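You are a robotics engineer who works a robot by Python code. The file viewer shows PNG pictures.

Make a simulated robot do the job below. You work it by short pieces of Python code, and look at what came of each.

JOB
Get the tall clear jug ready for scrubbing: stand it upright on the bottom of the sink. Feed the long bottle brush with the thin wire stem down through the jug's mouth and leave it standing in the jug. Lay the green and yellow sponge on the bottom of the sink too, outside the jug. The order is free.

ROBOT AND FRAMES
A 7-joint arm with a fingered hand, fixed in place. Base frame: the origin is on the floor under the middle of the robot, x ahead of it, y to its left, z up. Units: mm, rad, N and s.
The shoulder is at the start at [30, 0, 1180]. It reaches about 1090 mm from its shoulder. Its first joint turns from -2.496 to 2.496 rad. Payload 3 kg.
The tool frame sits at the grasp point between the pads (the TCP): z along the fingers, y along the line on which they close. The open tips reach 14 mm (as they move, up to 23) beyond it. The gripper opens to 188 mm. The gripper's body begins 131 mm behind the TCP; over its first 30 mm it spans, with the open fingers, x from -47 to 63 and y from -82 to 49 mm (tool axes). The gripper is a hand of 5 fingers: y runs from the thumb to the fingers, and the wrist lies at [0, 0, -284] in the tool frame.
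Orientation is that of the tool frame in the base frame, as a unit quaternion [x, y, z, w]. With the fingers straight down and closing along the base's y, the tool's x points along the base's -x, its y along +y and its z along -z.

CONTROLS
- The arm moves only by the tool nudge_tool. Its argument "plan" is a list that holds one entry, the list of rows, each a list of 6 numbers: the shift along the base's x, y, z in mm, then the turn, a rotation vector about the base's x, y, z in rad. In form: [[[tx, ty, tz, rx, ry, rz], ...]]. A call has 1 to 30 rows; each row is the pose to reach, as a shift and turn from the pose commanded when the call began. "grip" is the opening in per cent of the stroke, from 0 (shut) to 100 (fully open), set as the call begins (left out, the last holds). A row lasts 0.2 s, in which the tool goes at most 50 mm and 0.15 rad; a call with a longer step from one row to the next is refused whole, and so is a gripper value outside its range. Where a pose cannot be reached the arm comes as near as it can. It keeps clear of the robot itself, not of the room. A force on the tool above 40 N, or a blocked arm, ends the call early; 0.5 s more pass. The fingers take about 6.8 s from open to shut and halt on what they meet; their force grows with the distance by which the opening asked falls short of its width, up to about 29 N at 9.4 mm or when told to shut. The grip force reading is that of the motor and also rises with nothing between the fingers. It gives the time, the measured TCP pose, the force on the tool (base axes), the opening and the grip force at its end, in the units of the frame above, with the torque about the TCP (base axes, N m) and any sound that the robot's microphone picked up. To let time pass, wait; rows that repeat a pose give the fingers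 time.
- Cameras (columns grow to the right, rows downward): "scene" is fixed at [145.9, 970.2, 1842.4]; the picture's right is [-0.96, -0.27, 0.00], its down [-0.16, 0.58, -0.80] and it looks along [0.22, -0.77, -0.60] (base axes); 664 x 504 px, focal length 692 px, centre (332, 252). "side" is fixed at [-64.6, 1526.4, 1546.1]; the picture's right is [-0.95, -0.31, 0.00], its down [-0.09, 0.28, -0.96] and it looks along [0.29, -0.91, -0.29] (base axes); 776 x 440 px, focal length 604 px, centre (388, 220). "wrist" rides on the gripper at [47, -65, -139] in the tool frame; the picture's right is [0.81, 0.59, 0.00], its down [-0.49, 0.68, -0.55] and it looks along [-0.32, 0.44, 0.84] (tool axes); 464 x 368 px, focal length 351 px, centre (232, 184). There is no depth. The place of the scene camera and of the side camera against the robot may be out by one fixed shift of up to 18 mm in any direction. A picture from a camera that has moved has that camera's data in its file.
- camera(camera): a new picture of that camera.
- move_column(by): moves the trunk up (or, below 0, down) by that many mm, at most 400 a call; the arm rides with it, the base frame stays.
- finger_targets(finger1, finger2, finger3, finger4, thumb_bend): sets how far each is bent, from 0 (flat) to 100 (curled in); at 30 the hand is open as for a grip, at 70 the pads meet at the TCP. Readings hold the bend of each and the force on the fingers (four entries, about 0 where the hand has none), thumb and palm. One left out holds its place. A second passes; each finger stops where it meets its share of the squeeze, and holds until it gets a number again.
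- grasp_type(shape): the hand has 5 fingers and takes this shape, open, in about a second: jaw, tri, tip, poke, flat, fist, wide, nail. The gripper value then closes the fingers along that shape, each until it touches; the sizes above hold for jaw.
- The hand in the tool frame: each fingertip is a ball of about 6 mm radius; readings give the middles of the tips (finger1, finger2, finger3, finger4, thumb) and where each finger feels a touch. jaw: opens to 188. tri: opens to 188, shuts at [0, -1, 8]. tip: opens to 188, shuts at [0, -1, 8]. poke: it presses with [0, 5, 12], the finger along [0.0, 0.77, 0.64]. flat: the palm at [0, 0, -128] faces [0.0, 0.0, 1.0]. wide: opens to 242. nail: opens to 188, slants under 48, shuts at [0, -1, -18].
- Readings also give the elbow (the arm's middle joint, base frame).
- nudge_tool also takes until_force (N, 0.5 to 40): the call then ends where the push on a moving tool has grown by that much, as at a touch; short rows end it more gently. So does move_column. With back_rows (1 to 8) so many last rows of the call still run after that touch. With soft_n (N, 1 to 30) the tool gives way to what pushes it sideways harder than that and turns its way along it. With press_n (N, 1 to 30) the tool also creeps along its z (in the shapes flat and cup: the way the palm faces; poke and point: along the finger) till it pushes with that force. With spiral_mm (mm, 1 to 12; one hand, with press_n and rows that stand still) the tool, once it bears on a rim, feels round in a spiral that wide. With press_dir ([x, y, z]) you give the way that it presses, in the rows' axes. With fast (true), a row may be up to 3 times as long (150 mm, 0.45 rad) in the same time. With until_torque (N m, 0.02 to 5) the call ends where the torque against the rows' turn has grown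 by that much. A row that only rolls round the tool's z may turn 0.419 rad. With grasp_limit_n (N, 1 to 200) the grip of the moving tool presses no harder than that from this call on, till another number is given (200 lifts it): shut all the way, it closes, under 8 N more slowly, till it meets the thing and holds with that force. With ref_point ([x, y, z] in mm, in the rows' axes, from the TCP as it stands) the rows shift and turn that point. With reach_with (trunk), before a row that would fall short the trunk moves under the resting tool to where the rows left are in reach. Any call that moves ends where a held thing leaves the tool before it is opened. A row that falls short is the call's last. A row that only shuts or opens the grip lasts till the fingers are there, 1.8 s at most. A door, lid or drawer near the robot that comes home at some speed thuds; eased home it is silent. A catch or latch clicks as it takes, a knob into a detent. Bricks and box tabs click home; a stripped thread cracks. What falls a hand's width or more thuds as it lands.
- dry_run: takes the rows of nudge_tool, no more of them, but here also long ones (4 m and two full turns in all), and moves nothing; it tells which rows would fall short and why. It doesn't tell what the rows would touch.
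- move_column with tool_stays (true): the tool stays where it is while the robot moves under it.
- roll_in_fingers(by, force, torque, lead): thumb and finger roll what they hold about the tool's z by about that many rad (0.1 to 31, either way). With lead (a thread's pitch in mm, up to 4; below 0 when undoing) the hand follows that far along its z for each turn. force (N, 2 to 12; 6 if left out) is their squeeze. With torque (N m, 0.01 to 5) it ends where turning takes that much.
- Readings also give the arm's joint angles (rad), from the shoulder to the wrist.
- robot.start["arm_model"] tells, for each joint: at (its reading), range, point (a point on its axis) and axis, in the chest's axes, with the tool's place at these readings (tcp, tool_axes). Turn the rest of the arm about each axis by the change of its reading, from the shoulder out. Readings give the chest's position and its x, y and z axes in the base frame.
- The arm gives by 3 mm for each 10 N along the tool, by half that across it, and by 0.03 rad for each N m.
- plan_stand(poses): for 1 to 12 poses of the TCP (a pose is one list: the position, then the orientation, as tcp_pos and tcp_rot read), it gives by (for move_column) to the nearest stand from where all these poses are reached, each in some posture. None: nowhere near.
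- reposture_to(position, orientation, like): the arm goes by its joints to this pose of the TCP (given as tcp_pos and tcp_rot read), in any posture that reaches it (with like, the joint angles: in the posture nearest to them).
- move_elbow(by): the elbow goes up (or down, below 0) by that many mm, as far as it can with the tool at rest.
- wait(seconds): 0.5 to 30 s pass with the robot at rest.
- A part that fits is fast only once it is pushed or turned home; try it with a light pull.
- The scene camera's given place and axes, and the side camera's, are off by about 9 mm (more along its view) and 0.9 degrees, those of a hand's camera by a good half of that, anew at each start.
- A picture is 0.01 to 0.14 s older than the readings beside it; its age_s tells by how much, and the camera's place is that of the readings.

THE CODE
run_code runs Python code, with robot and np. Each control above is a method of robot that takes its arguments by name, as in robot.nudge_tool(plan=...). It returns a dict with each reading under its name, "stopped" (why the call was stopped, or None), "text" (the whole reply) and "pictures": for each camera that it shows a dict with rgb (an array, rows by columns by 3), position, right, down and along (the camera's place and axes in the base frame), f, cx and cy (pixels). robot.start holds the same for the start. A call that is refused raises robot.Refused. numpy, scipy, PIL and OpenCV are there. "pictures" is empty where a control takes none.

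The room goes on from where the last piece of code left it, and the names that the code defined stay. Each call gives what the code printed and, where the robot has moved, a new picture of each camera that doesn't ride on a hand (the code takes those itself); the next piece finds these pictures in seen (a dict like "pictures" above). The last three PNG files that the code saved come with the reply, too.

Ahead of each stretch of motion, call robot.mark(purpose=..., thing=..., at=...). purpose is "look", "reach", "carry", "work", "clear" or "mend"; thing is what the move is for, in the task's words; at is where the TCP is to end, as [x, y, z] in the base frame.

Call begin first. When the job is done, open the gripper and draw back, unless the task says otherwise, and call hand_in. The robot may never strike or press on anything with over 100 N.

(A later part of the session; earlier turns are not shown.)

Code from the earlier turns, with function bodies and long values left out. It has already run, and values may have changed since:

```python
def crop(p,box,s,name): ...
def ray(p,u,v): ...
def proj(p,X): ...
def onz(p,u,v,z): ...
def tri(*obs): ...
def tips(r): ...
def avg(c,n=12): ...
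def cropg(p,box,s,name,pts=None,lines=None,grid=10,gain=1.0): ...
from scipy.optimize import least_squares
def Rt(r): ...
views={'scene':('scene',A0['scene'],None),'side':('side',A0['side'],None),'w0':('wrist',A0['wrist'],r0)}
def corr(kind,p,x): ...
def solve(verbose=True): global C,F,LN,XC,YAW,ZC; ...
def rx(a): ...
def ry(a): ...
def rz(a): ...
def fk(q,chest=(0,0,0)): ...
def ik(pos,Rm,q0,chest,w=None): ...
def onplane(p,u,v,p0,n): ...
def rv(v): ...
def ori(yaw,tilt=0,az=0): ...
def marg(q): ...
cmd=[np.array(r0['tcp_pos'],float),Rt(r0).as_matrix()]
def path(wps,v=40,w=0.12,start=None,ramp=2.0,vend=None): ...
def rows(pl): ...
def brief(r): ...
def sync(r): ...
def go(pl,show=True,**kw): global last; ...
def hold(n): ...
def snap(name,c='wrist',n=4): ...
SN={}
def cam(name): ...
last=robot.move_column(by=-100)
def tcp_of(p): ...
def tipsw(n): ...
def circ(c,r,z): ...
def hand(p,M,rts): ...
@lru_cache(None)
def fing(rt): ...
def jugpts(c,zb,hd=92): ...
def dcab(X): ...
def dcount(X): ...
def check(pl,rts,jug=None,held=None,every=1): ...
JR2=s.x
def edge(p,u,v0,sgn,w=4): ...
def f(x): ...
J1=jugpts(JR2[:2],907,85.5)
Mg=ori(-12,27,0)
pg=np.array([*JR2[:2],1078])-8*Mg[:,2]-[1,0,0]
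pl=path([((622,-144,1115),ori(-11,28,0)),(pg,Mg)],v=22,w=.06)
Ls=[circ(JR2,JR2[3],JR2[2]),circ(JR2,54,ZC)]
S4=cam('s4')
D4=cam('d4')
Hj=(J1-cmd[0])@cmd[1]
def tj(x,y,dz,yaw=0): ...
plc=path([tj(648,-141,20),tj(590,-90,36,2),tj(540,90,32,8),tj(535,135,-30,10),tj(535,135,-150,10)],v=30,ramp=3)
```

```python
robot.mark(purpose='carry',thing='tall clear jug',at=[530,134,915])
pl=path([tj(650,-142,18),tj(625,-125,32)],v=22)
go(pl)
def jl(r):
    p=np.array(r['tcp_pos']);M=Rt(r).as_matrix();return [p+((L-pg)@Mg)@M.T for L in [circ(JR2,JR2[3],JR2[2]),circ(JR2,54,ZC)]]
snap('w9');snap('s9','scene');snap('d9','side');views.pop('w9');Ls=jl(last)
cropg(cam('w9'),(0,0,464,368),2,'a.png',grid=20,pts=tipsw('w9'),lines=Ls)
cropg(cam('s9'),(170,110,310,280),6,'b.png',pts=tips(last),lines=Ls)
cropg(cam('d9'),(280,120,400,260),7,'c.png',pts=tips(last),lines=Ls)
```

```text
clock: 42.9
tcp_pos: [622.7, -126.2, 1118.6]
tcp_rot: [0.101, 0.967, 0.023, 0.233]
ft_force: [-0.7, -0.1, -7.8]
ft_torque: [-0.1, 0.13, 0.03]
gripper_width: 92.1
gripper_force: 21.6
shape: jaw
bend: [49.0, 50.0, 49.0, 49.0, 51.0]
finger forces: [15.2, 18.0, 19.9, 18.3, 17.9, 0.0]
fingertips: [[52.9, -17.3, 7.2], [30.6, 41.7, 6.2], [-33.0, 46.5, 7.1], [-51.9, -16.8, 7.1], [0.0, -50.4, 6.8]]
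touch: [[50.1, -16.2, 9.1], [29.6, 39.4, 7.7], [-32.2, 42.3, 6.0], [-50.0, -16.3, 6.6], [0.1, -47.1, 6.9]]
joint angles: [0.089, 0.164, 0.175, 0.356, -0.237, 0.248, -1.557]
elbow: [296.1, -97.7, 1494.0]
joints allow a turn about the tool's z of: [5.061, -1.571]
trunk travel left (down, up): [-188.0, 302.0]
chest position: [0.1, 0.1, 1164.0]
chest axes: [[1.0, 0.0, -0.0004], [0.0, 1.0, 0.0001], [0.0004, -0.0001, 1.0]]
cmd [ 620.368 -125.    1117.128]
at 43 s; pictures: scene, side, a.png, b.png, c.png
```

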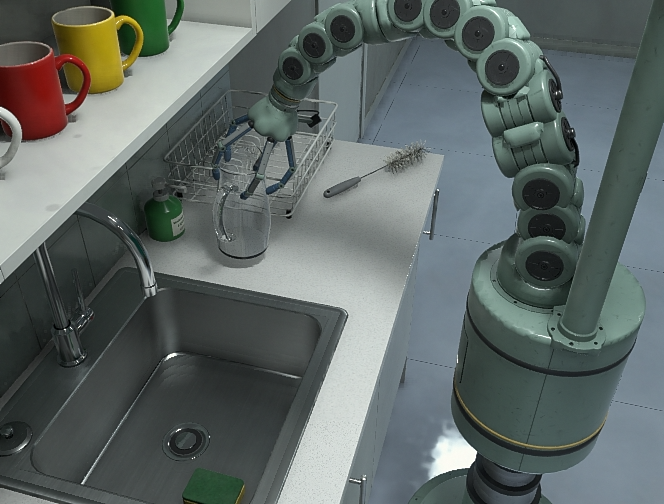

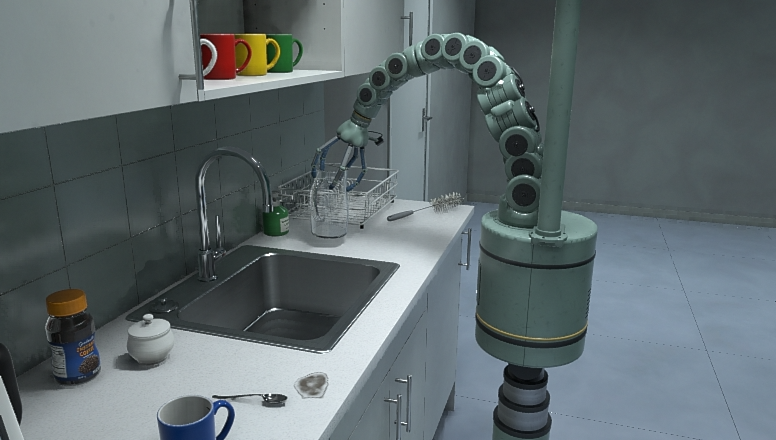

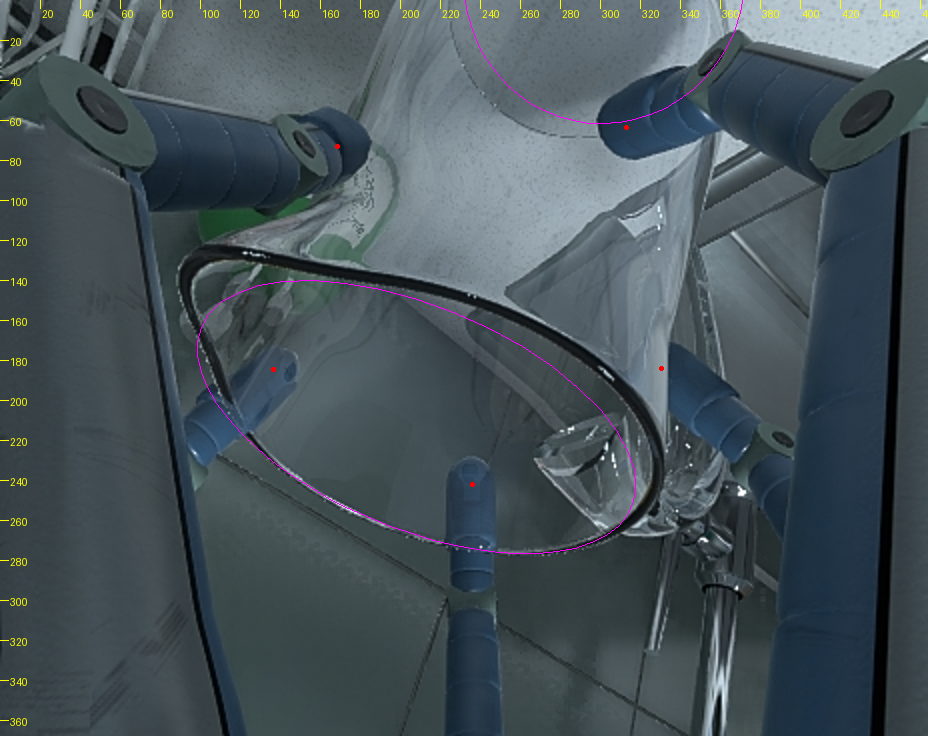

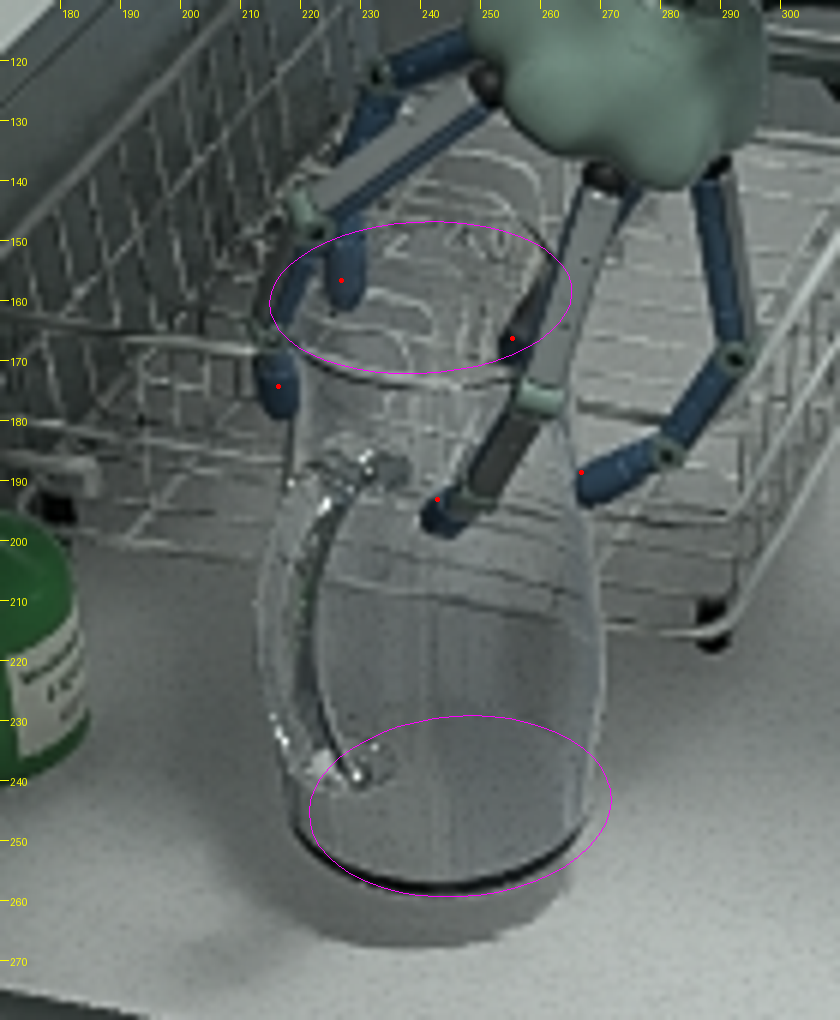

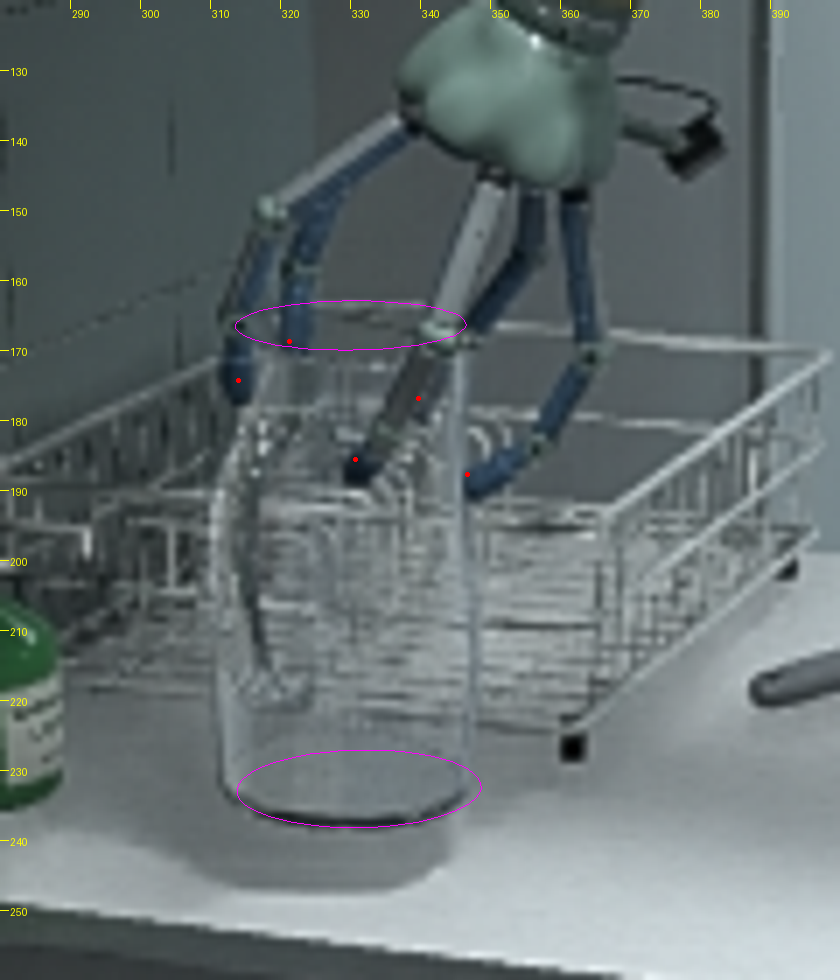

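```python
def fitjug(rimo,baseo,x0,rr=48.5,rb=54):
    def f(x):
        n=np.array([x[3],x[4],1.]);n/=np.linalg.norm(n);top=x[:3];bot=top-208*n
        return [np.linalg.norm(onplane(c,u,v,top,n)-top)-rr for c,u,v in rimo]+[np.linalg.norm(onplane(c,u,v,bot,n)-bot)-rb for c,u,v in baseo]
    s=least_squares(f,[*x0,0,0],x_scale=[1,1,1,.01,.01]);print(s.x,np.degrees(s.x[3:]),s.fun.round(1));n=np.array([*s.x[3:],1]);return s.x[:3],n/np.linalg.norm(n)
W9,S9,D9=cam('w9'),cam('s9'),cam('d9')
top,n=fitjug([(W9,*uv) for uv in [(235,149),(275,165),(310,193),(328,232),(318,261),(285,275),(250,276),(205,267),(165,249),(135,226)]]+[(S9,230,173),(S9,245,174.5)],
 [(W9,226,20),(W9,240,47),(W9,265,64),(W9,292,68.5),(S9,219,249),(S9,230,257.3),(S9,244,259.3),(S9,258,256),(S9,266.5,249),(D9,312.3,234),(D9,330,238),(D9,346,234)],[625,-125,1148])
t9,M9=tcp_of(SN['w9'][1]);topT=M9.T@(top-t9);nT=M9.T@n;print(topT,nT)
def align(a,b):
    v=np.cross(a,b);return rv(v/np.linalg.norm(v)*np.arccos(np.clip(a@b,-1,1)))
def tj2(x,y,zb,yaw):
    M=rz(np.radians(yaw))@align(Mg@nT,np.array([0,0,1.]))@Mg;return (np.array([x,y,zb+210])-M@topT,M)
assert 1<np.degrees(np.arccos(n[2]))<6
plc=path([tj2(575,-50,945,3),tj2(540,90,940,8),tj2(535,135,877,10),tj2(535,135,757,10)],v=30,ramp=3)
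check(plc,54,held=Hj,every=3)
go(plc)
def jl(r):
    p=np.array(r['tcp_pos']);M=Rt(r).as_matrix();A=align(np.array([0,0,1.]),M@nT);t=p+M@topT
    return [t+circ((0,0),48.5,0)@A.T,t+circ((0,0),54,-208)@A.T]
snap('w10');snap('s10','scene');snap('d10','side');views.pop('w10');Ls=jl(last)
cropg(cam('w10'),(0,0,464,368),2,'a.png',grid=20,pts=tipsw('w10'),lines=Ls)
cropg(cam('s10'),(170,250,330,460),6,'b.png',pts=tips(last),lines=Ls)
cropg(cam('d10'),(270,200,400,350),7,'c.png',pts=tips(last),lines=Ls)
```

```text
[ 623.28  -122.731 1148.962   -0.064    0.019] [-3.694  1.099] [-0.3  0.3 -0.3 -1.   0.1  0.3  0.   0.  -0.5 -1.2  0.1  0.3  0.8  1.5  0.4 -0.6  0.1  0.7  0.8  0.7  0.8  0.6 -2.2  1.4]
[-15.563   5.843 -27.676] [-0.382  0.099 -0.919]
0 [ 615. -119. 1118.] q[ 0.09  0.16  0.17  0.36 -0.24  0.25 -1.55] e0 cab35 cnt169 tap287 rack92 | held cnt29 tap248 rack77 cab263 body397
3 [ 576.  -63. 1123.] q[ 0.04  0.12  0.14  0.4  -0.23  0.26 -1.47] e0 cab52 cnt177 tap244 rack141 | held cnt31 tap197 rack133 cab256 body342
6 [ 550.   17. 1122.] q[-0.08  0.09  0.1   0.44 -0.2   0.23 -1.34] e0 cab75 cnt176 tap170 rack211 | held cnt30 tap136 rack214 cab259 body313
9 [ 535.   99. 1113.] q[-0.23  0.09  0.05  0.46 -0.15  0.21 -1.22] e0 cab92 cnt177 tap100 rack285 | held cnt32 tap94 rack297 cab269 body307
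12 [ 531.  132. 1040.] q[-0.28  0.13  0.02  0.49 -0.14  0.13 -1.15] e0 cab128 cnt116 tap80 rack299 | held cnt48 tap97 rack323 cab343 body311
15 [531. 132. 959.] q[-0.27  0.19 -0.01  0.52 -0.13  0.04 -1.12] e0 cab160 cnt55 tap104 rack297 | held cnt41 tap147 rack326 cab423 body311
17 [531. 132. 935.] q[-0.27  0.21 -0.02  0.52 -0.13  0.01 -1.11] e0 cab166 cnt41 tap118 rack300 | held cnt16 tap166 rack329 cab447 body311
clock: 47.1
tcp_pos: [532.3, 133.2, 933.9]
tcp_rot: [0.016, 0.979, 0.048, 0.196]
ft_force: [-0.1, -0.5, -8.8]
ft_torque: [-0.14, 0.03, -0.01]
gripper_width: 92.1
gripper_force: 22.2
shape: jaw
bend: [49.0, 50.0, 49.0, 49.0, 51.0]
finger forces: [14.1, 17.6, 20.7, 19.4, 18.1, 0.0]
fingertips: [[52.9, -17.3, 7.2], [30.6, 41.7, 6.2], [-32.9, 44.0, 7.0], [-52.3, -16.8, 7.3], [0.0, -50.4, 6.8]]
touch: [[50.2, -15.5, 9.5], [28.6, 39.6, 7.5], [-31.9, 43.7, 5.5], [-49.9, -16.0, 6.4], [0.5, -47.0, 6.3]]
joint angles: [-0.264, 0.208, -0.017, 0.522, 0.0, 0.009, -1.248]
elbow: [328.0, 84.7, 1413.8]
joints allow a turn about the tool's z of: [5.411, -2.967]
trunk travel left (down, up): [-188.0, 302.0]
chest position: [-0.0, 0.3, 1164.5]
chest axes: [[1.0, 0.0, -0.0003], [0.0, 1.0, -0.0001], [0.0003, 0.0001, 1.0]]
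cmd [531.196 132.368 935.048]
at 47 s; pictures: scene, side, a.png, b.png, c.png
```

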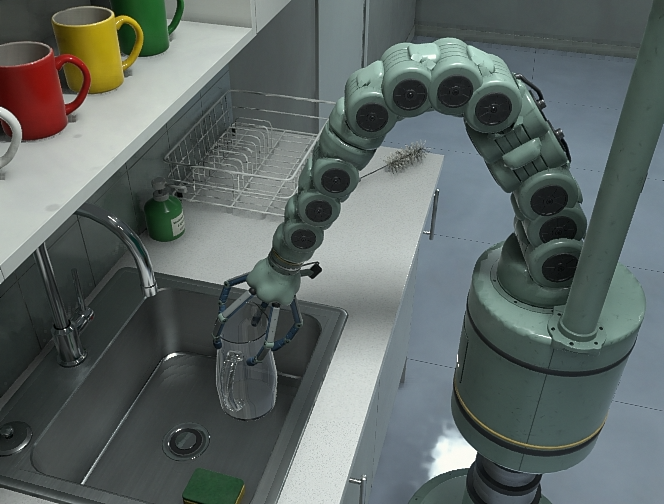

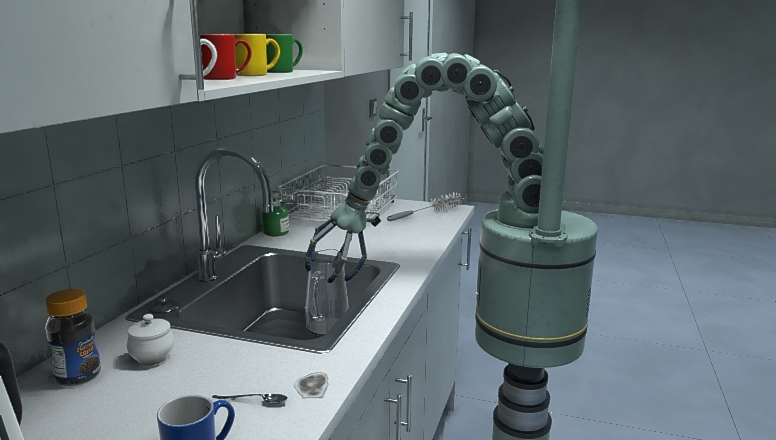

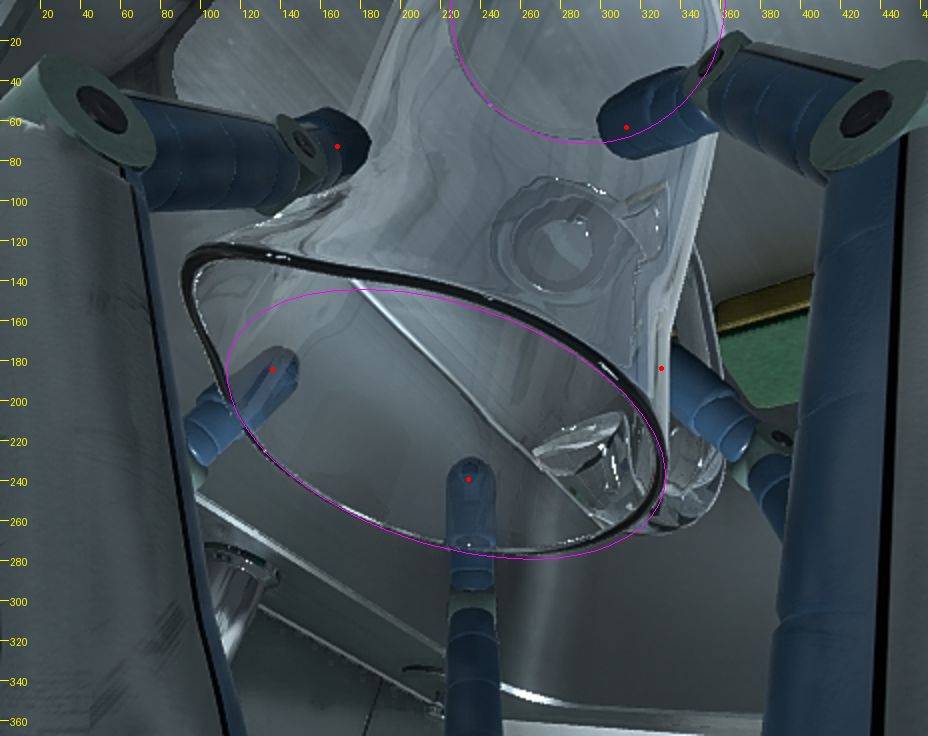

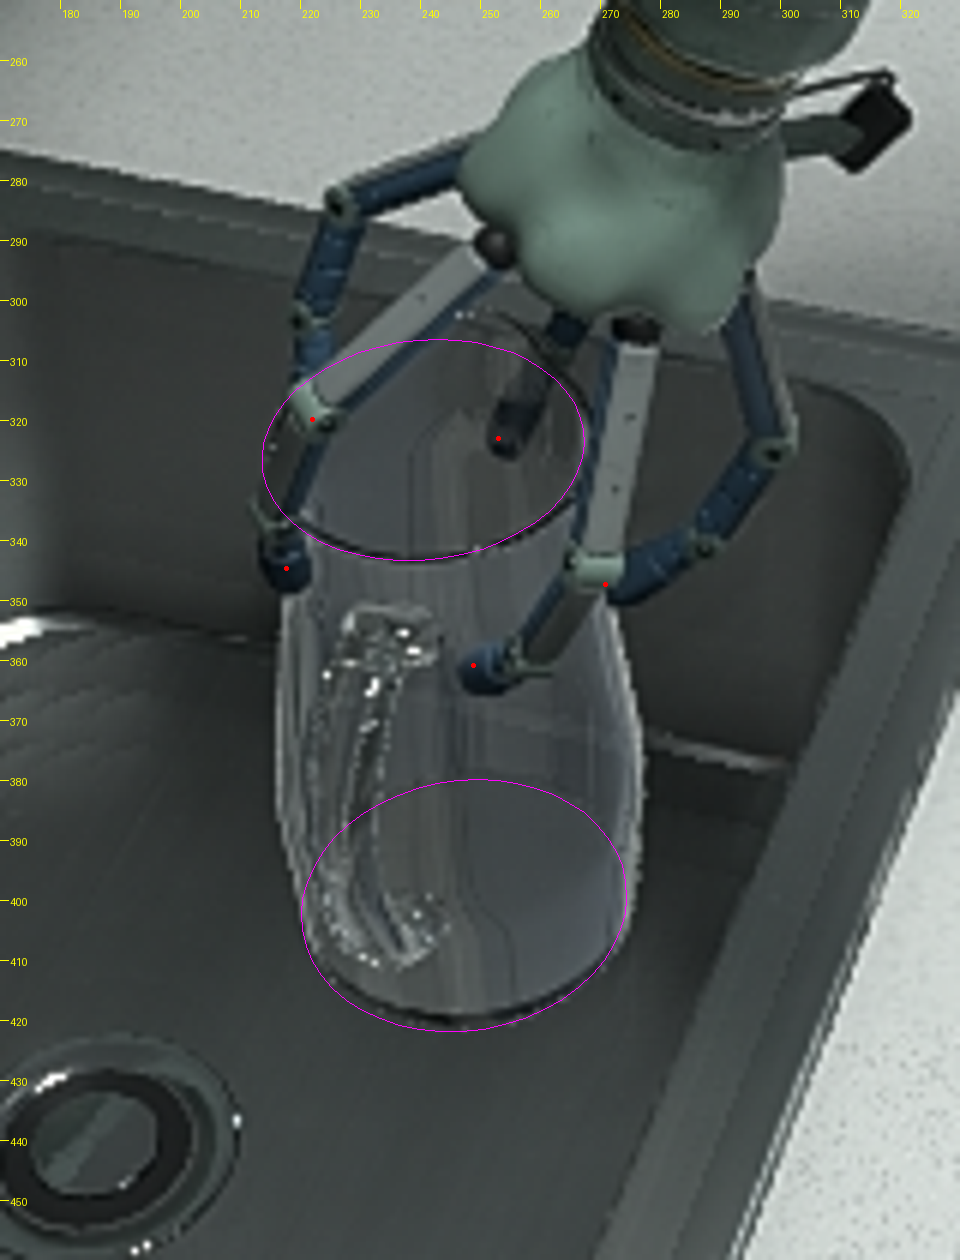

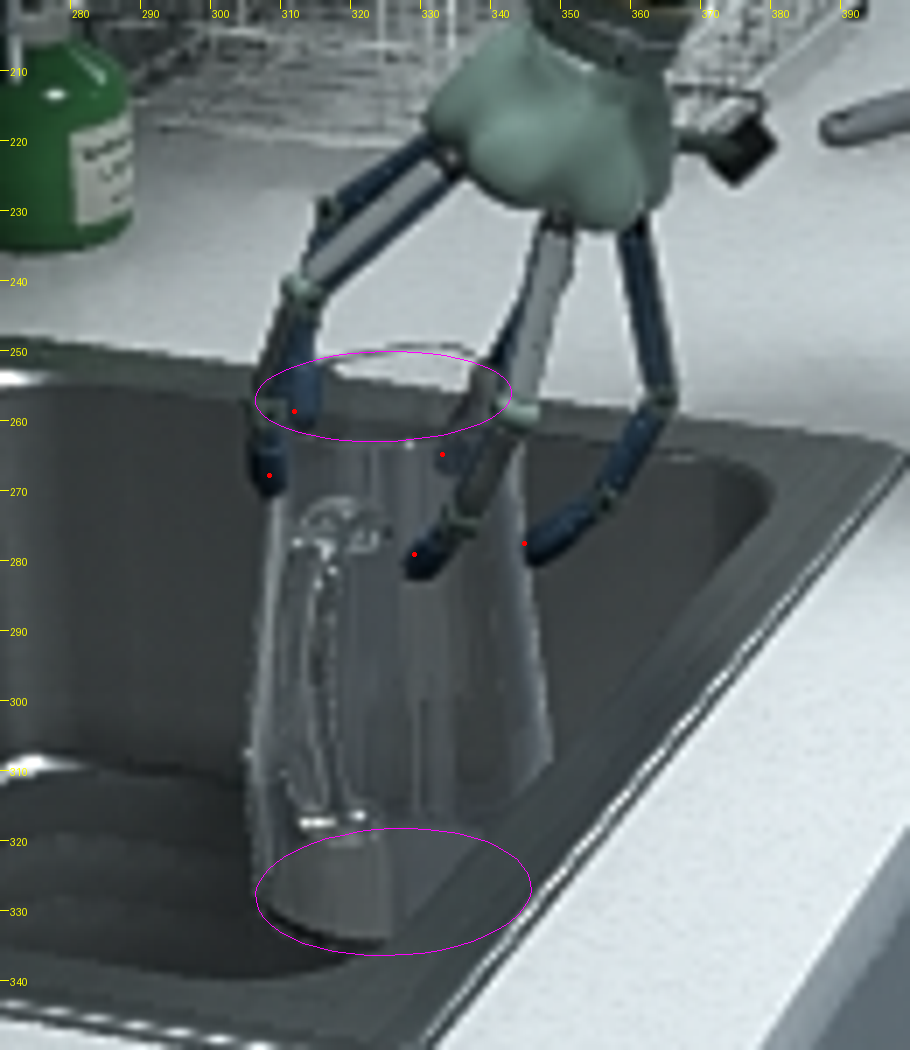

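```python
p0=cmd[0].copy()
r=go([(p0-[0,0,d],cmd[1]) for d in (4,8,12,14,16,18,20,22,24,26,28,30)],until_force=6)
```

```text
clock: 49.5
tcp_pos: [532.4, 133.5, 916.7]
tcp_rot: [0.017, 0.98, 0.047, 0.194]
ft_force: [0.3, -0.2, -4.9]
ft_torque: [-0.15, 0.17, 0.0]
gripper_width: 92.1
gripper_force: 22.3
shape: jaw
bend: [49.0, 50.0, 49.0, 49.0, 51.0]
finger forces: [13.9, 17.8, 21.0, 20.2, 18.7, 0.1]
fingertips: [[52.9, -17.3, 7.2], [30.5, 43.2, 7.0], [-32.9, 44.0, 7.0], [-52.3, -16.8, 7.3], [0.0, -50.4, 6.8]]
touch: [[49.6, -15.7, 8.9], [29.1, 40.2, 8.7], [-32.1, 42.4, 5.3], [-49.4, -15.5, 6.1], [-0.2, -46.6, 7.8]]
joint angles: [-0.264, 0.223, -0.017, 0.52, -0.003, -0.003, -1.241]
elbow: [336.6, 90.0, 1398.1]
joints allow a turn about the tool's z of: [6.283, -3.84]
trunk travel left (down, up): [-189.0, 301.0]
chest position: [-0.0, 0.3, 1164.4]
chest axes: [[1.0, 0.0, -0.0003], [0.0, 1.0, -0.0001], [0.0003, 0.0001, 1.0]]
stopped in row 9: the force on the tool changed by as much as was asked; the commanded pose now lies on the row's line, as far along as the tool got
cmd [532.4 133.5 916.7]
at 49 s; pictures: scene, side
```

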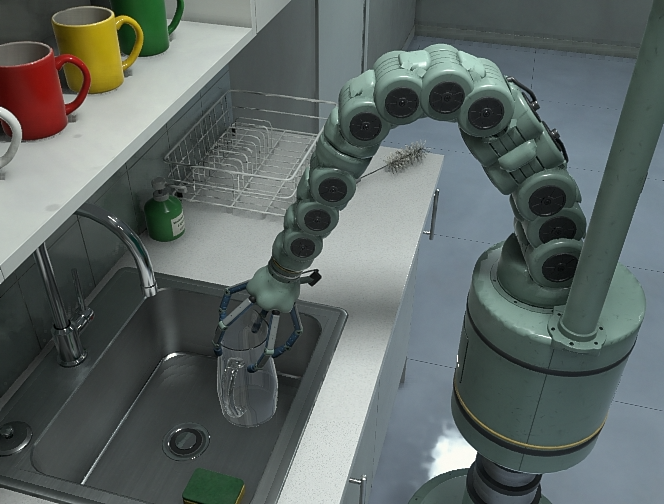

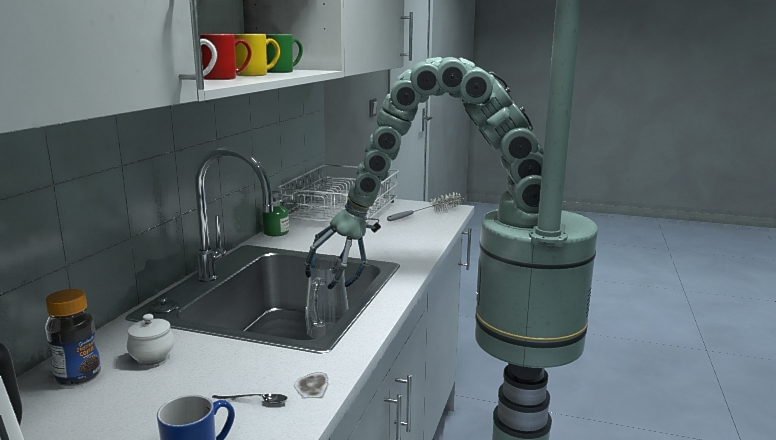

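```python
robot.mark(purpose='clear',thing='tall clear jug',at=[532,133,916])
r=go(hold(1),grip=84)
snap('w11');snap('s11','scene');snap('d11','side');views.pop('w11')
Ls=[circ((536,135),48.5,948.5),circ((536,135),54,740)]
cropg(cam('w11'),(0,0,464,368),3,'a.png',grid=20,pts=tipsw('w11'),lines=Ls)
cropg(cam('s11'),(170,250,330,460),6,'b.png',pts=tips(last),lines=Ls)
cropg(cam('s7'),(315,130,440,210),11,'c.png')
```

```text
clock: 51.4
tcp_pos: [532.4, 133.5, 916.7]
tcp_rot: [0.017, 0.98, 0.047, 0.194]
ft_force: [0.2, -0.1, -0.4]
mean force: [-0.26, -0.19, -0.84]
ft_torque: [-0.01, 0.0, 0.02]
gripper_width: 158.2
gripper_force: 0.0
shape: jaw
bend: [36.0, 36.0, 36.0, 36.0, 36.0]
finger forces: [0.0, 0.0, 0.1, 0.0, 0.1, 0.0]
fingertips: [[81.1, -26.2, 7.9], [50.2, 68.7, 7.9], [-50.2, 68.8, 8.1], [-81.3, -27.1, 7.1], [0.3, -85.2, 6.9]]
joint angles: [-0.264, 0.223, -0.017, 0.52, -0.003, -0.003, -1.241]
elbow: [336.6, 90.0, 1398.1]
joints allow a turn about the tool's z of: [6.283, -3.84]
trunk travel left (down, up): [-189.0, 301.0]
chest position: [-0.3, 0.2, 1164.5]
chest axes: [[1.0, 0.0, 0.0], [0.0, 1.0, 0.0], [0.0, 0.0, 1.0]]
cmd [532.4 133.5 916.7]
at 51 s; pictures: scene, side, a.png, b.png, c.png
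```

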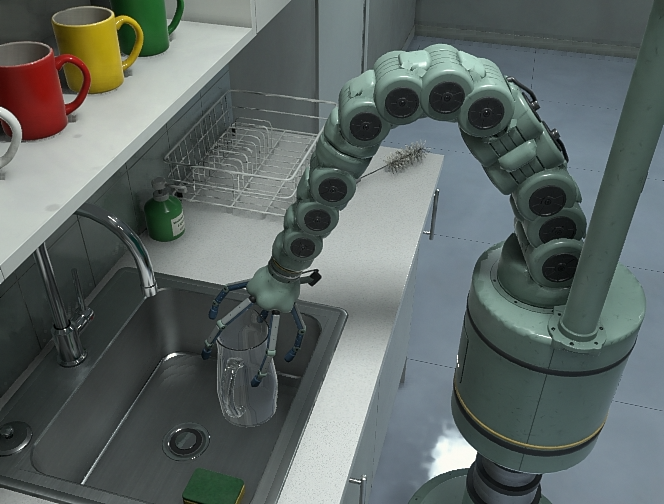

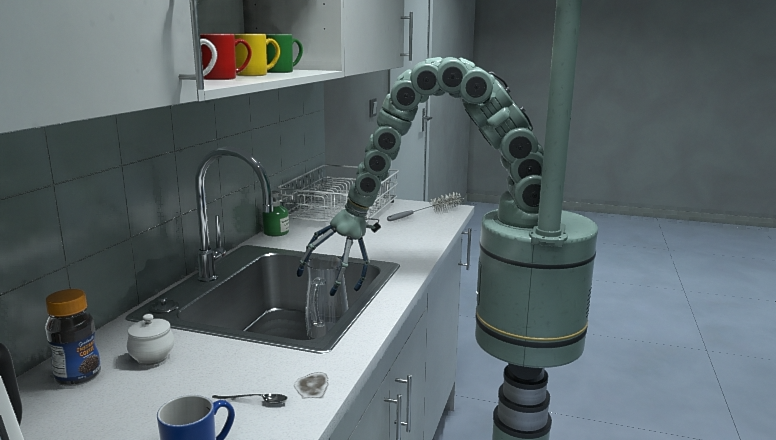

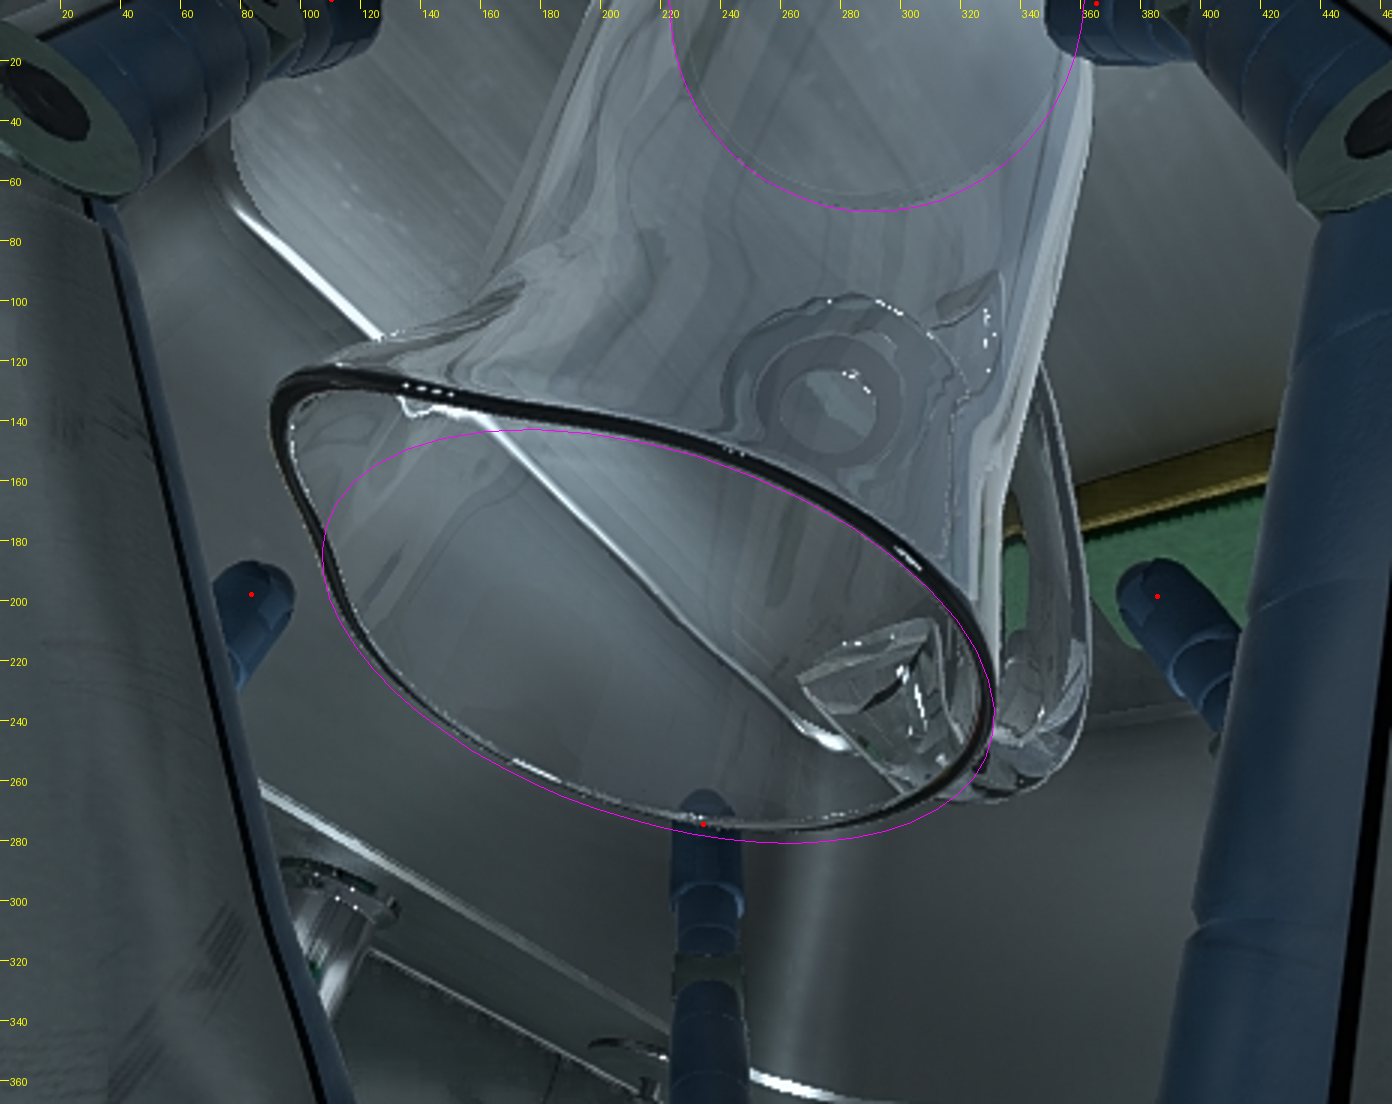

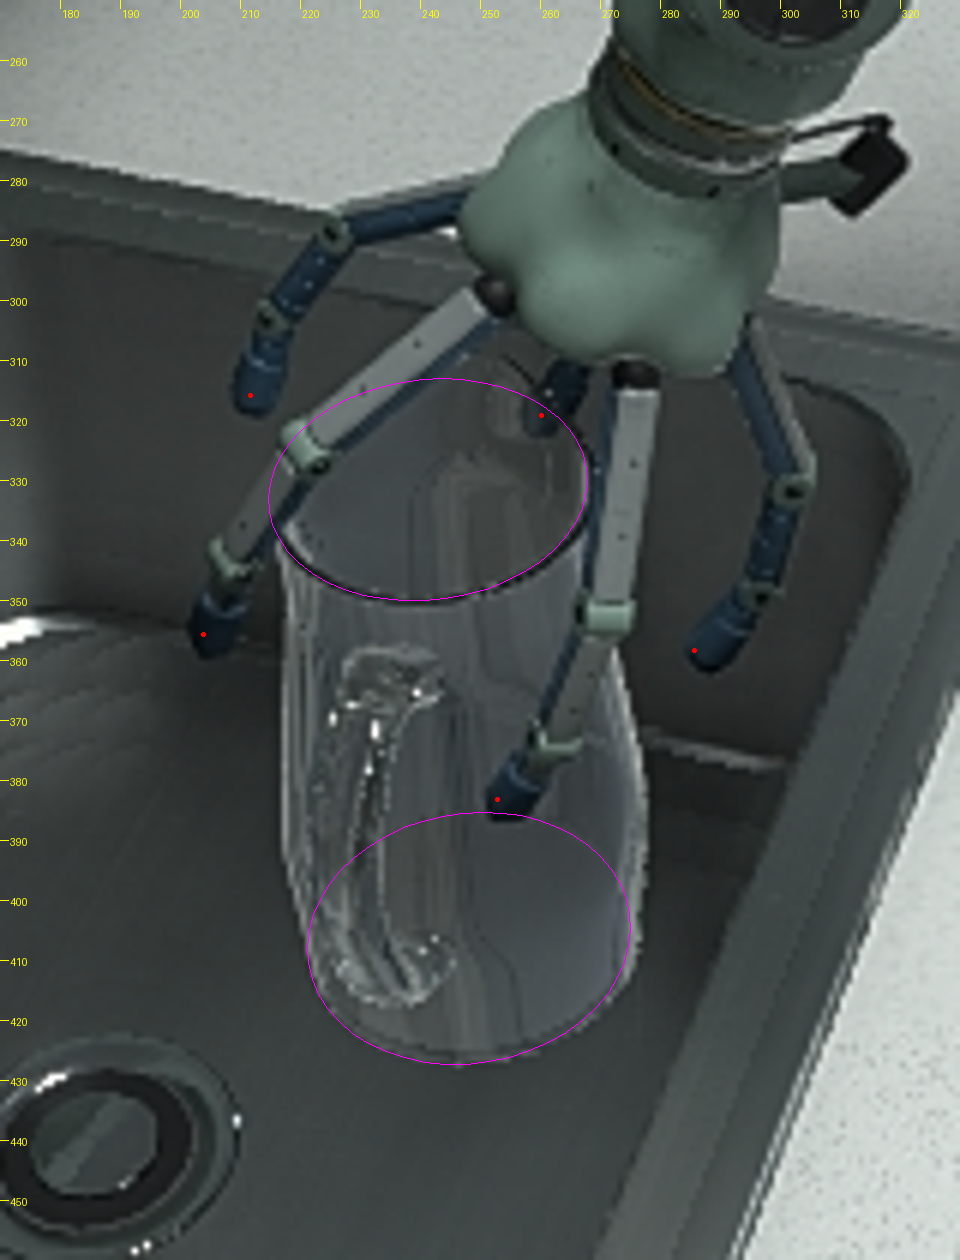

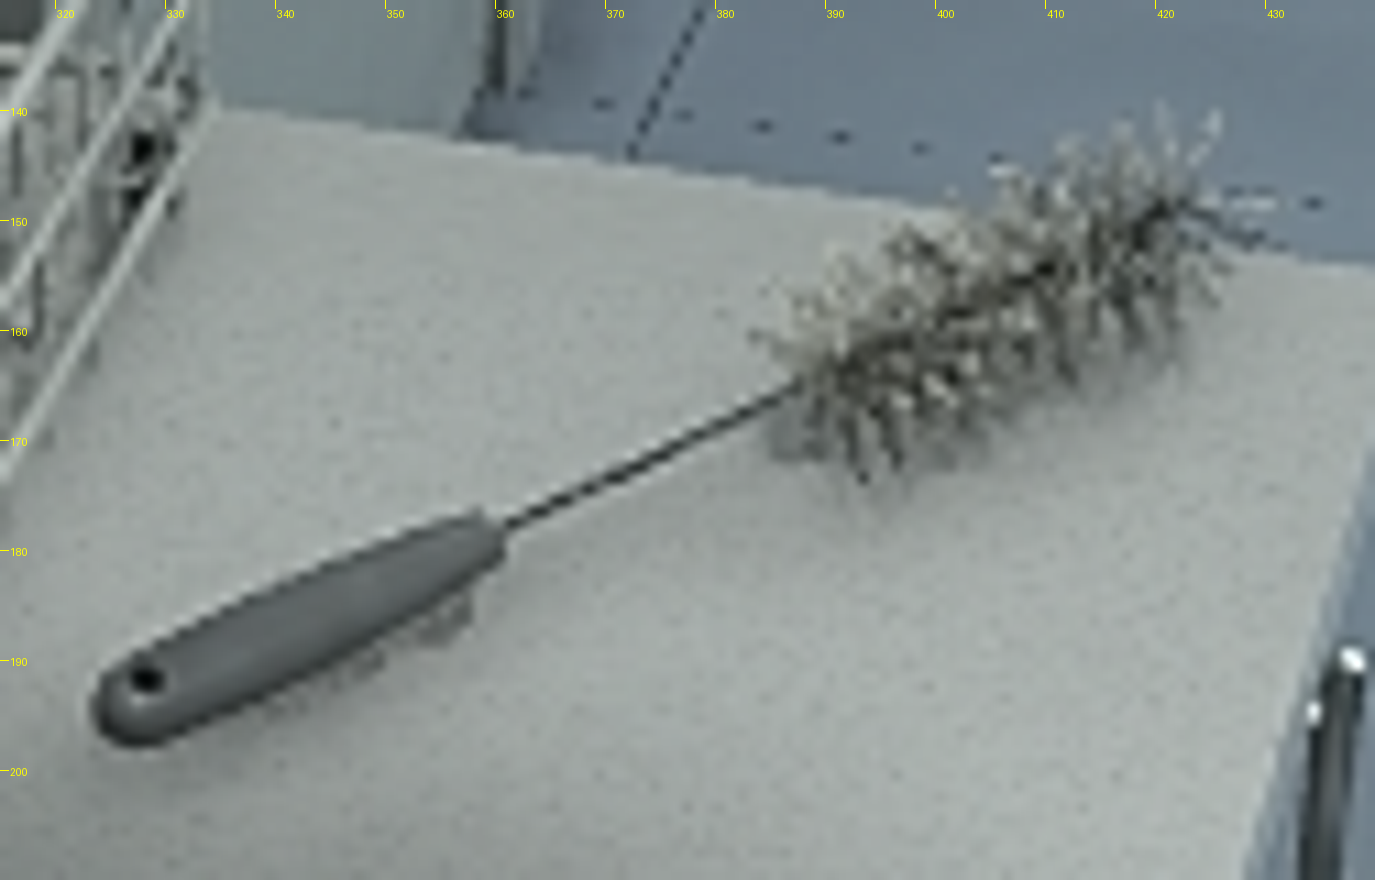

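```python
JC=np.array([535,134.]);J2=jugpts(JC,738.5,95.5)
BE=np.array([530,-394,916.5]);BT=np.array([330,-668,936.]);bu=(BT-BE)/np.linalg.norm(BT-BE);print(np.linalg.norm(BT-BE))
az=np.degrees(np.arctan2(-bu[1],-bu[0]));print(az)
gc=BE+66*bu
Mb=ori(az-180,15,az-90);pb=gc-8*Mb[:,2]
Mc0=cmd[1].copy()
pl1=path([(cmd[0]+[-8,0,45],Mc0),(cmd[0]+[-35,-5,105],rz(-.08)@Mc0)],v=35)
check(pl1,85,J2)
pl2=path([((470,-120,1060),ori(-55,18,-15)),(pb-95*Mb[:,2],Mb)],start=pl1[-1],v=42,w=.135)
pl3=path([(pb,Mb)],start=pl2[-1],v=25)
check(pl2+pl3,[128,32,32,6,27],J2)
print(robot.dry_run(plan=[rows(pl1+pl2+pl3[-1:])])['text'])
chs=np.array(last['chest position'])
for h in (30,45,60,75,90):
    q=np.array([.66,.45,.05,.1,0,.4,-.1])
    for p,t in [((535,134,1255),90),((535,134,1100),90),((535+45*np.cos(np.radians(h)),134+45*np.sin(np.radians(h)),1018),76)]:
        q,e=ik(np.array(p),ori(h-180,t,h),q,chs);print(h,np.round(p),q.round(2),round(e,1),round(marg(q),2))
```

```text
339.78853718158297
53.873284227210085
0 [531. 134. 930.] q[-0.27  0.21 -0.02  0.52 -0.    0.01 -1.24] e0 cab166 cnt14 tap115 rack295 jug22
1 [526. 134. 956.] q[-0.27  0.19 -0.02  0.52 -0.    0.03 -1.24] e0 cab164 cnt29 tap102 rack293 jug18
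2 [516. 132. 987.] q[-0.28  0.15 -0.02  0.53  0.01  0.06 -1.22] e0 cab162 cnt39 tap96 rack292 jug29
3 [ 504.  130. 1010.] q[-0.29  0.13 -0.04  0.53  0.04  0.08 -1.18] e0 cab164 cnt55 tap94 rack292 jug53
4 [ 497.  128. 1022.] q[-0.3   0.11 -0.05  0.54  0.05  0.09 -1.15] e0 cab165 cnt64 tap95 rack292 jug64
0 [ 495.  112. 1026.] q[-0.26  0.11 -0.05  0.54  0.05  0.09 -1.14] e0 cab164 cnt70 tap128 rack303 jug58
1 [ 490.   80. 1033.] q[-0.2   0.09 -0.05  0.55  0.07  0.1  -1.12] e0 cab162 cnt79 tap152 rack280 jug67
2 [ 484.   39. 1042.] q[-0.11  0.08 -0.04  0.55  0.08  0.12 -1.09] e0 cab159 cnt89 tap189 rack254 jug82
3 [ 479.   -1. 1049.] q[-0.01  0.07 -0.04  0.55  0.09  0.13 -1.07] e0 cab155 cnt99 tap230 rack224 jug105
4 [ 474.  -41. 1055.] q[ 0.09  0.07 -0.04  0.54  0.11  0.15 -1.04] e0 cab152 cnt107 tap259 rack191 jug131
5 [ 471.  -80. 1059.] q[ 0.19  0.07 -0.03  0.53  0.12  0.16 -1.01] e0 cab149 cnt113 tap287 rack161 jug160
6 [ 470. -118. 1060.] q[ 0.28  0.08 -0.03  0.52  0.13  0.17 -0.98] e0 cab146 cnt117 tap316 rack134 jug190
7 [ 470. -155. 1060.] q[ 0.37  0.09 -0.03  0.5   0.14  0.19 -0.93] e0 cab143 cnt119 tap348 rack101 jug214
8 [ 470. -191. 1059.] q[ 0.45  0.11 -0.04  0.48  0.16  0.2  -0.88] e0 cab140 cnt120 tap382 rack71 jug224
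9 [ 470. -227. 1057.] q[ 0.52  0.12 -0.04  0.46  0.17  0.21 -0.81] e0 cab137 cnt121 tap416 rack55 jug236
10 [ 470. -262. 1054.] q[ 0.6   0.14 -0.05  0.44  0.18  0.23 -0.74] e0 cab135 cnt121 tap432 rack55 jug252
11 [ 470. -296. 1051.] q[ 0.66  0.17 -0.05  0.41  0.18  0.24 -0.66] e0 cab134 cnt119 tap451 rack51 jug270
12 [ 470. -330. 1046.] q[ 0.72  0.19 -0.06  0.38  0.18  0.26 -0.57] e0 cab133 cnt113 tap472 rack47 jug292
13 [ 470. -363. 1039.] q[ 0.78  0.22 -0.06  0.35  0.18  0.28 -0.46] e0 cab133 cnt107 tap496 rack43 jug316
14 [ 470. -394. 1031.] q[ 0.83  0.24 -0.06  0.32  0.17  0.29 -0.36] e0 cab135 cnt99 tap523 rack39 jug344
15 [ 470. -419. 1024.] q[ 0.86  0.26 -0.06  0.29  0.16  0.3  -0.26] e0 cab137 cnt92 tap547 rack36 jug368
16 [ 470. -432. 1020.] q[ 0.88  0.28 -0.06  0.28  0.15  0.31 -0.22] e0 cab138 cnt88 tap559 rack35 jug381
17 [ 471. -433. 1011.] q[ 0.88  0.28 -0.06  0.28  0.15  0.3  -0.22] e0 cab140 cnt79 tap562 rack32 jug380
18 [ 475. -435.  995.] q[ 0.88  0.29 -0.06  0.28  0.15  0.29 -0.22] e0 cab143 cnt63 tap567 rack25 jug380
19 [ 480. -439.  974.] q[ 0.88  0.31 -0.07  0.28  0.15  0.28 -0.21] e0 cab150 cnt42 tap573 rack17 jug381
20 [ 484. -442.  953.] q[ 0.88  0.33 -0.07  0.27  0.15  0.27 -0.21] e0 cab158 cnt21 tap578 rack17 jug384
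21 [ 488. -445.  936.] q[ 0.88  0.34 -0.07  0.27  0.14  0.26 -0.21] e0 cab164 cnt4 tap576 rack13 jug386
22 [ 489. -446.  928.] q[ 0.88  0.35 -0.07  0.26  0.14  0.26 -0.2 ] e0 cab167 cnt-3 tap575 rack13 jug388
every row is in reach
fingertips at the last pose, as now bent (base frame): [[518.0, -368.0, 914.0], [574.0, -447.0, 938.0], [515.0, -528.0, 939.0], [421.0, -499.0, 915.0], [424.0, -399.0, 900.0]]
30 [ 535  134 1255] [ 0.38  0.1   0.22  0.65  1.91  0.35 -1.51] 56.9 0.0
30 [ 535  134 1100] [ 0.39  0.37  0.33  0.65  1.68  0.46 -2.23] 35.8 0.0
30 [ 574.  156. 1018.] [ 0.16  0.33  0.36  0.65  2.12  0.4  -2.24] 10.4 0.0
45 [ 535  134 1255] [ 0.47  0.12  0.2   0.65  1.68  0.4  -1.47] 1.1 0.0
45 [ 535  134 1100] [ 0.46  0.32  0.19  0.62  1.65  0.45 -1.91] 0.0 0.03
45 [ 567.  166. 1018.] [ 0.24  0.32  0.19  0.59  1.91  0.39 -1.86] 0.0 0.05
60 [ 535  134 1255] [ 0.22  0.16  0.61  0.51  0.62  0.3  -0.79] 0.0 0.02
60 [ 535  134 1100] [ 0.14  0.31  0.63  0.48  0.71  0.36 -1.21] 0.0 0.0
60 [ 558.  173. 1018.] [-0.04  0.32  0.62  0.47  0.82  0.28 -1.22] 0.0 0.01
75 [ 535  134 1255] [ 0.1   0.23  0.46  0.39  0.76  0.49 -0.68] 0.0 0.17
75 [ 535  134 1100] [ 0.03  0.36  0.48  0.36  0.8   0.52 -1.  ] 0.0 0.14
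75 [ 547.  177. 1018.] [-0.08  0.36  0.47  0.37  0.8   0.42 -1.02] 0.0 0.16
90 [ 535  134 1255] [ 0.13  0.32  0.28  0.27  0.99  0.64 -0.57] 0.0 0.04
90 [ 535  134 1100] [ 0.12  0.44  0.27  0.25  1.    0.64 -0.85] 0.0 0.04
90 [ 535.  179. 1018.] [ 0.02  0.42  0.27  0.28  0.91  0.54 -0.91] 0.0 0.14
at 51 s; pictures: scene, side
```

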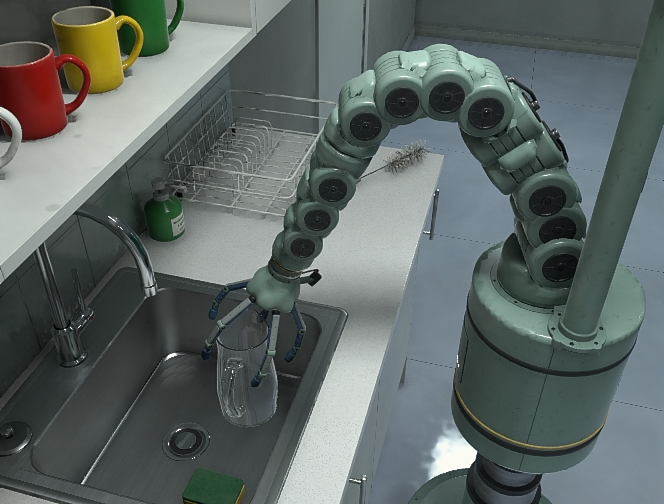

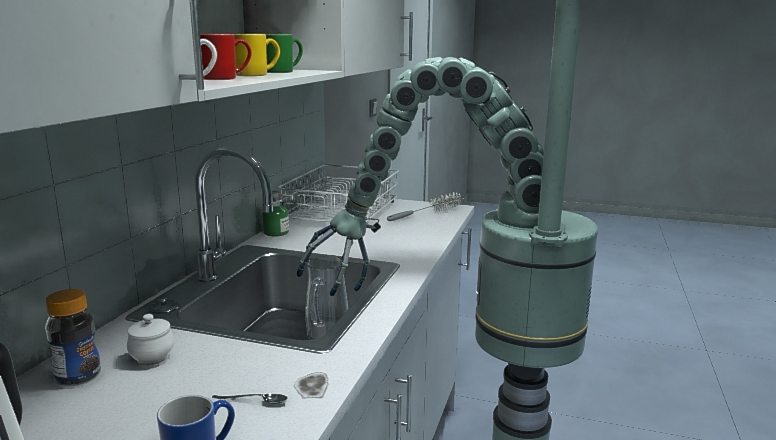

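```python
robot.mark(purpose='clear',thing='tall clear jug',at=pl1[-1][0].round().tolist())
r=go(pl1,show=False);print(r['stopped'],r['tcp_pos'])
assert not r['stopped']
robot.mark(purpose='reach',thing='long bottle brush',at=pb.round().tolist())
last=robot.finger_targets(finger1=20,finger2=59,finger3=59,finger4=100,thumb_bend=61);print(last['text'])
go(pl2)
snap('w12');snap('s12','scene');snap('d12','side')
cropg(cam('w12'),(0,0,464,368),3,'a.png',grid=20,pts=list(tipsw('w12'))+[BE,gc,BT,F['hj']])
cropg(cam('s12'),(280,60,450,220),7,'b.png',pts=tips(last))
cropg(cam('d12'),(350,110,480,230),9,'c.png',pts=tips(last))
```

```text
None [496.8, 129.1, 1023.5]
clock: 54.1
tcp_pos: [496.4, 129.0, 1023.1]
tcp_rot: [0.055, 0.978, 0.04, 0.197]
ft_force: [-0.3, 0.6, 0.2]
mean force: [0.04, -0.13, -0.22]
ft_torque: [-0.01, 0.02, 0.0]
gripper_width: 92.4
gripper_force: 0.0
shape: fingers
bend: [22.0, 59.0, 59.0, 61.0, 61.0]
finger forces: [0.0, 0.1, 0.1, 0.0, 0.0, 0.0]
fingertips: [[107.5, -34.3, 2.3], [19.1, 25.6, 8.5], [-19.6, 26.2, 7.6], [-26.3, -7.3, 7.2], [0.1, -27.7, 8.4]]
joint angles: [-0.3, 0.112, -0.047, 0.541, 0.04, 0.082, -1.148]
elbow: [257.0, 88.5, 1482.1]
trunk travel left (down, up): [-189.0, 301.0]
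chest position: [-0.3, 0.2, 1164.5]
chest axes: [[1.0, 0.0, 0.0], [0.0, 1.0, 0.0], [0.0, 0.0, 1.0]]
clock: 58.1
tcp_pos: [468.7, -433.1, 1020.6]
tcp_rot: [0.885, 0.448, 0.058, 0.117]
ft_force: [-0.3, -0.2, -0.3]
ft_torque: [-0.01, 0.02, -0.03]
gripper_width: 95.4
gripper_force: 0.1
shape: fingers
bend: [20.0, 59.0, 59.0, 100.0, 61.0]
finger forces: [0.1, 0.0, 0.0, 0.0, 0.0, 0.0]
fingertips: [[109.8, -35.6, 1.2], [19.1, 25.6, 8.5], [-19.6, 26.2, 7.6], [37.5, 12.0, -68.6], [0.1, -27.7, 8.4]]
joint angles: [0.927, 0.276, -0.101, 0.281, 0.209, 0.311, -0.229]
elbow: [281.1, -253.2, 1427.0]
joints allow a turn about the tool's z of: [3.142, -2.793]
trunk travel left (down, up): [-189.0, 301.0]
chest position: [0.1, 0.1, 1167.0]
chest axes: [[1.0, 0.0, 0.0002], [0.0, 1.0, -0.0003], [-0.0002, 0.0003, 1.0]]
cmd [ 469.62  -431.504 1019.778]
at 58 s; pictures: scene, side, a.png, b.png, c.png
```

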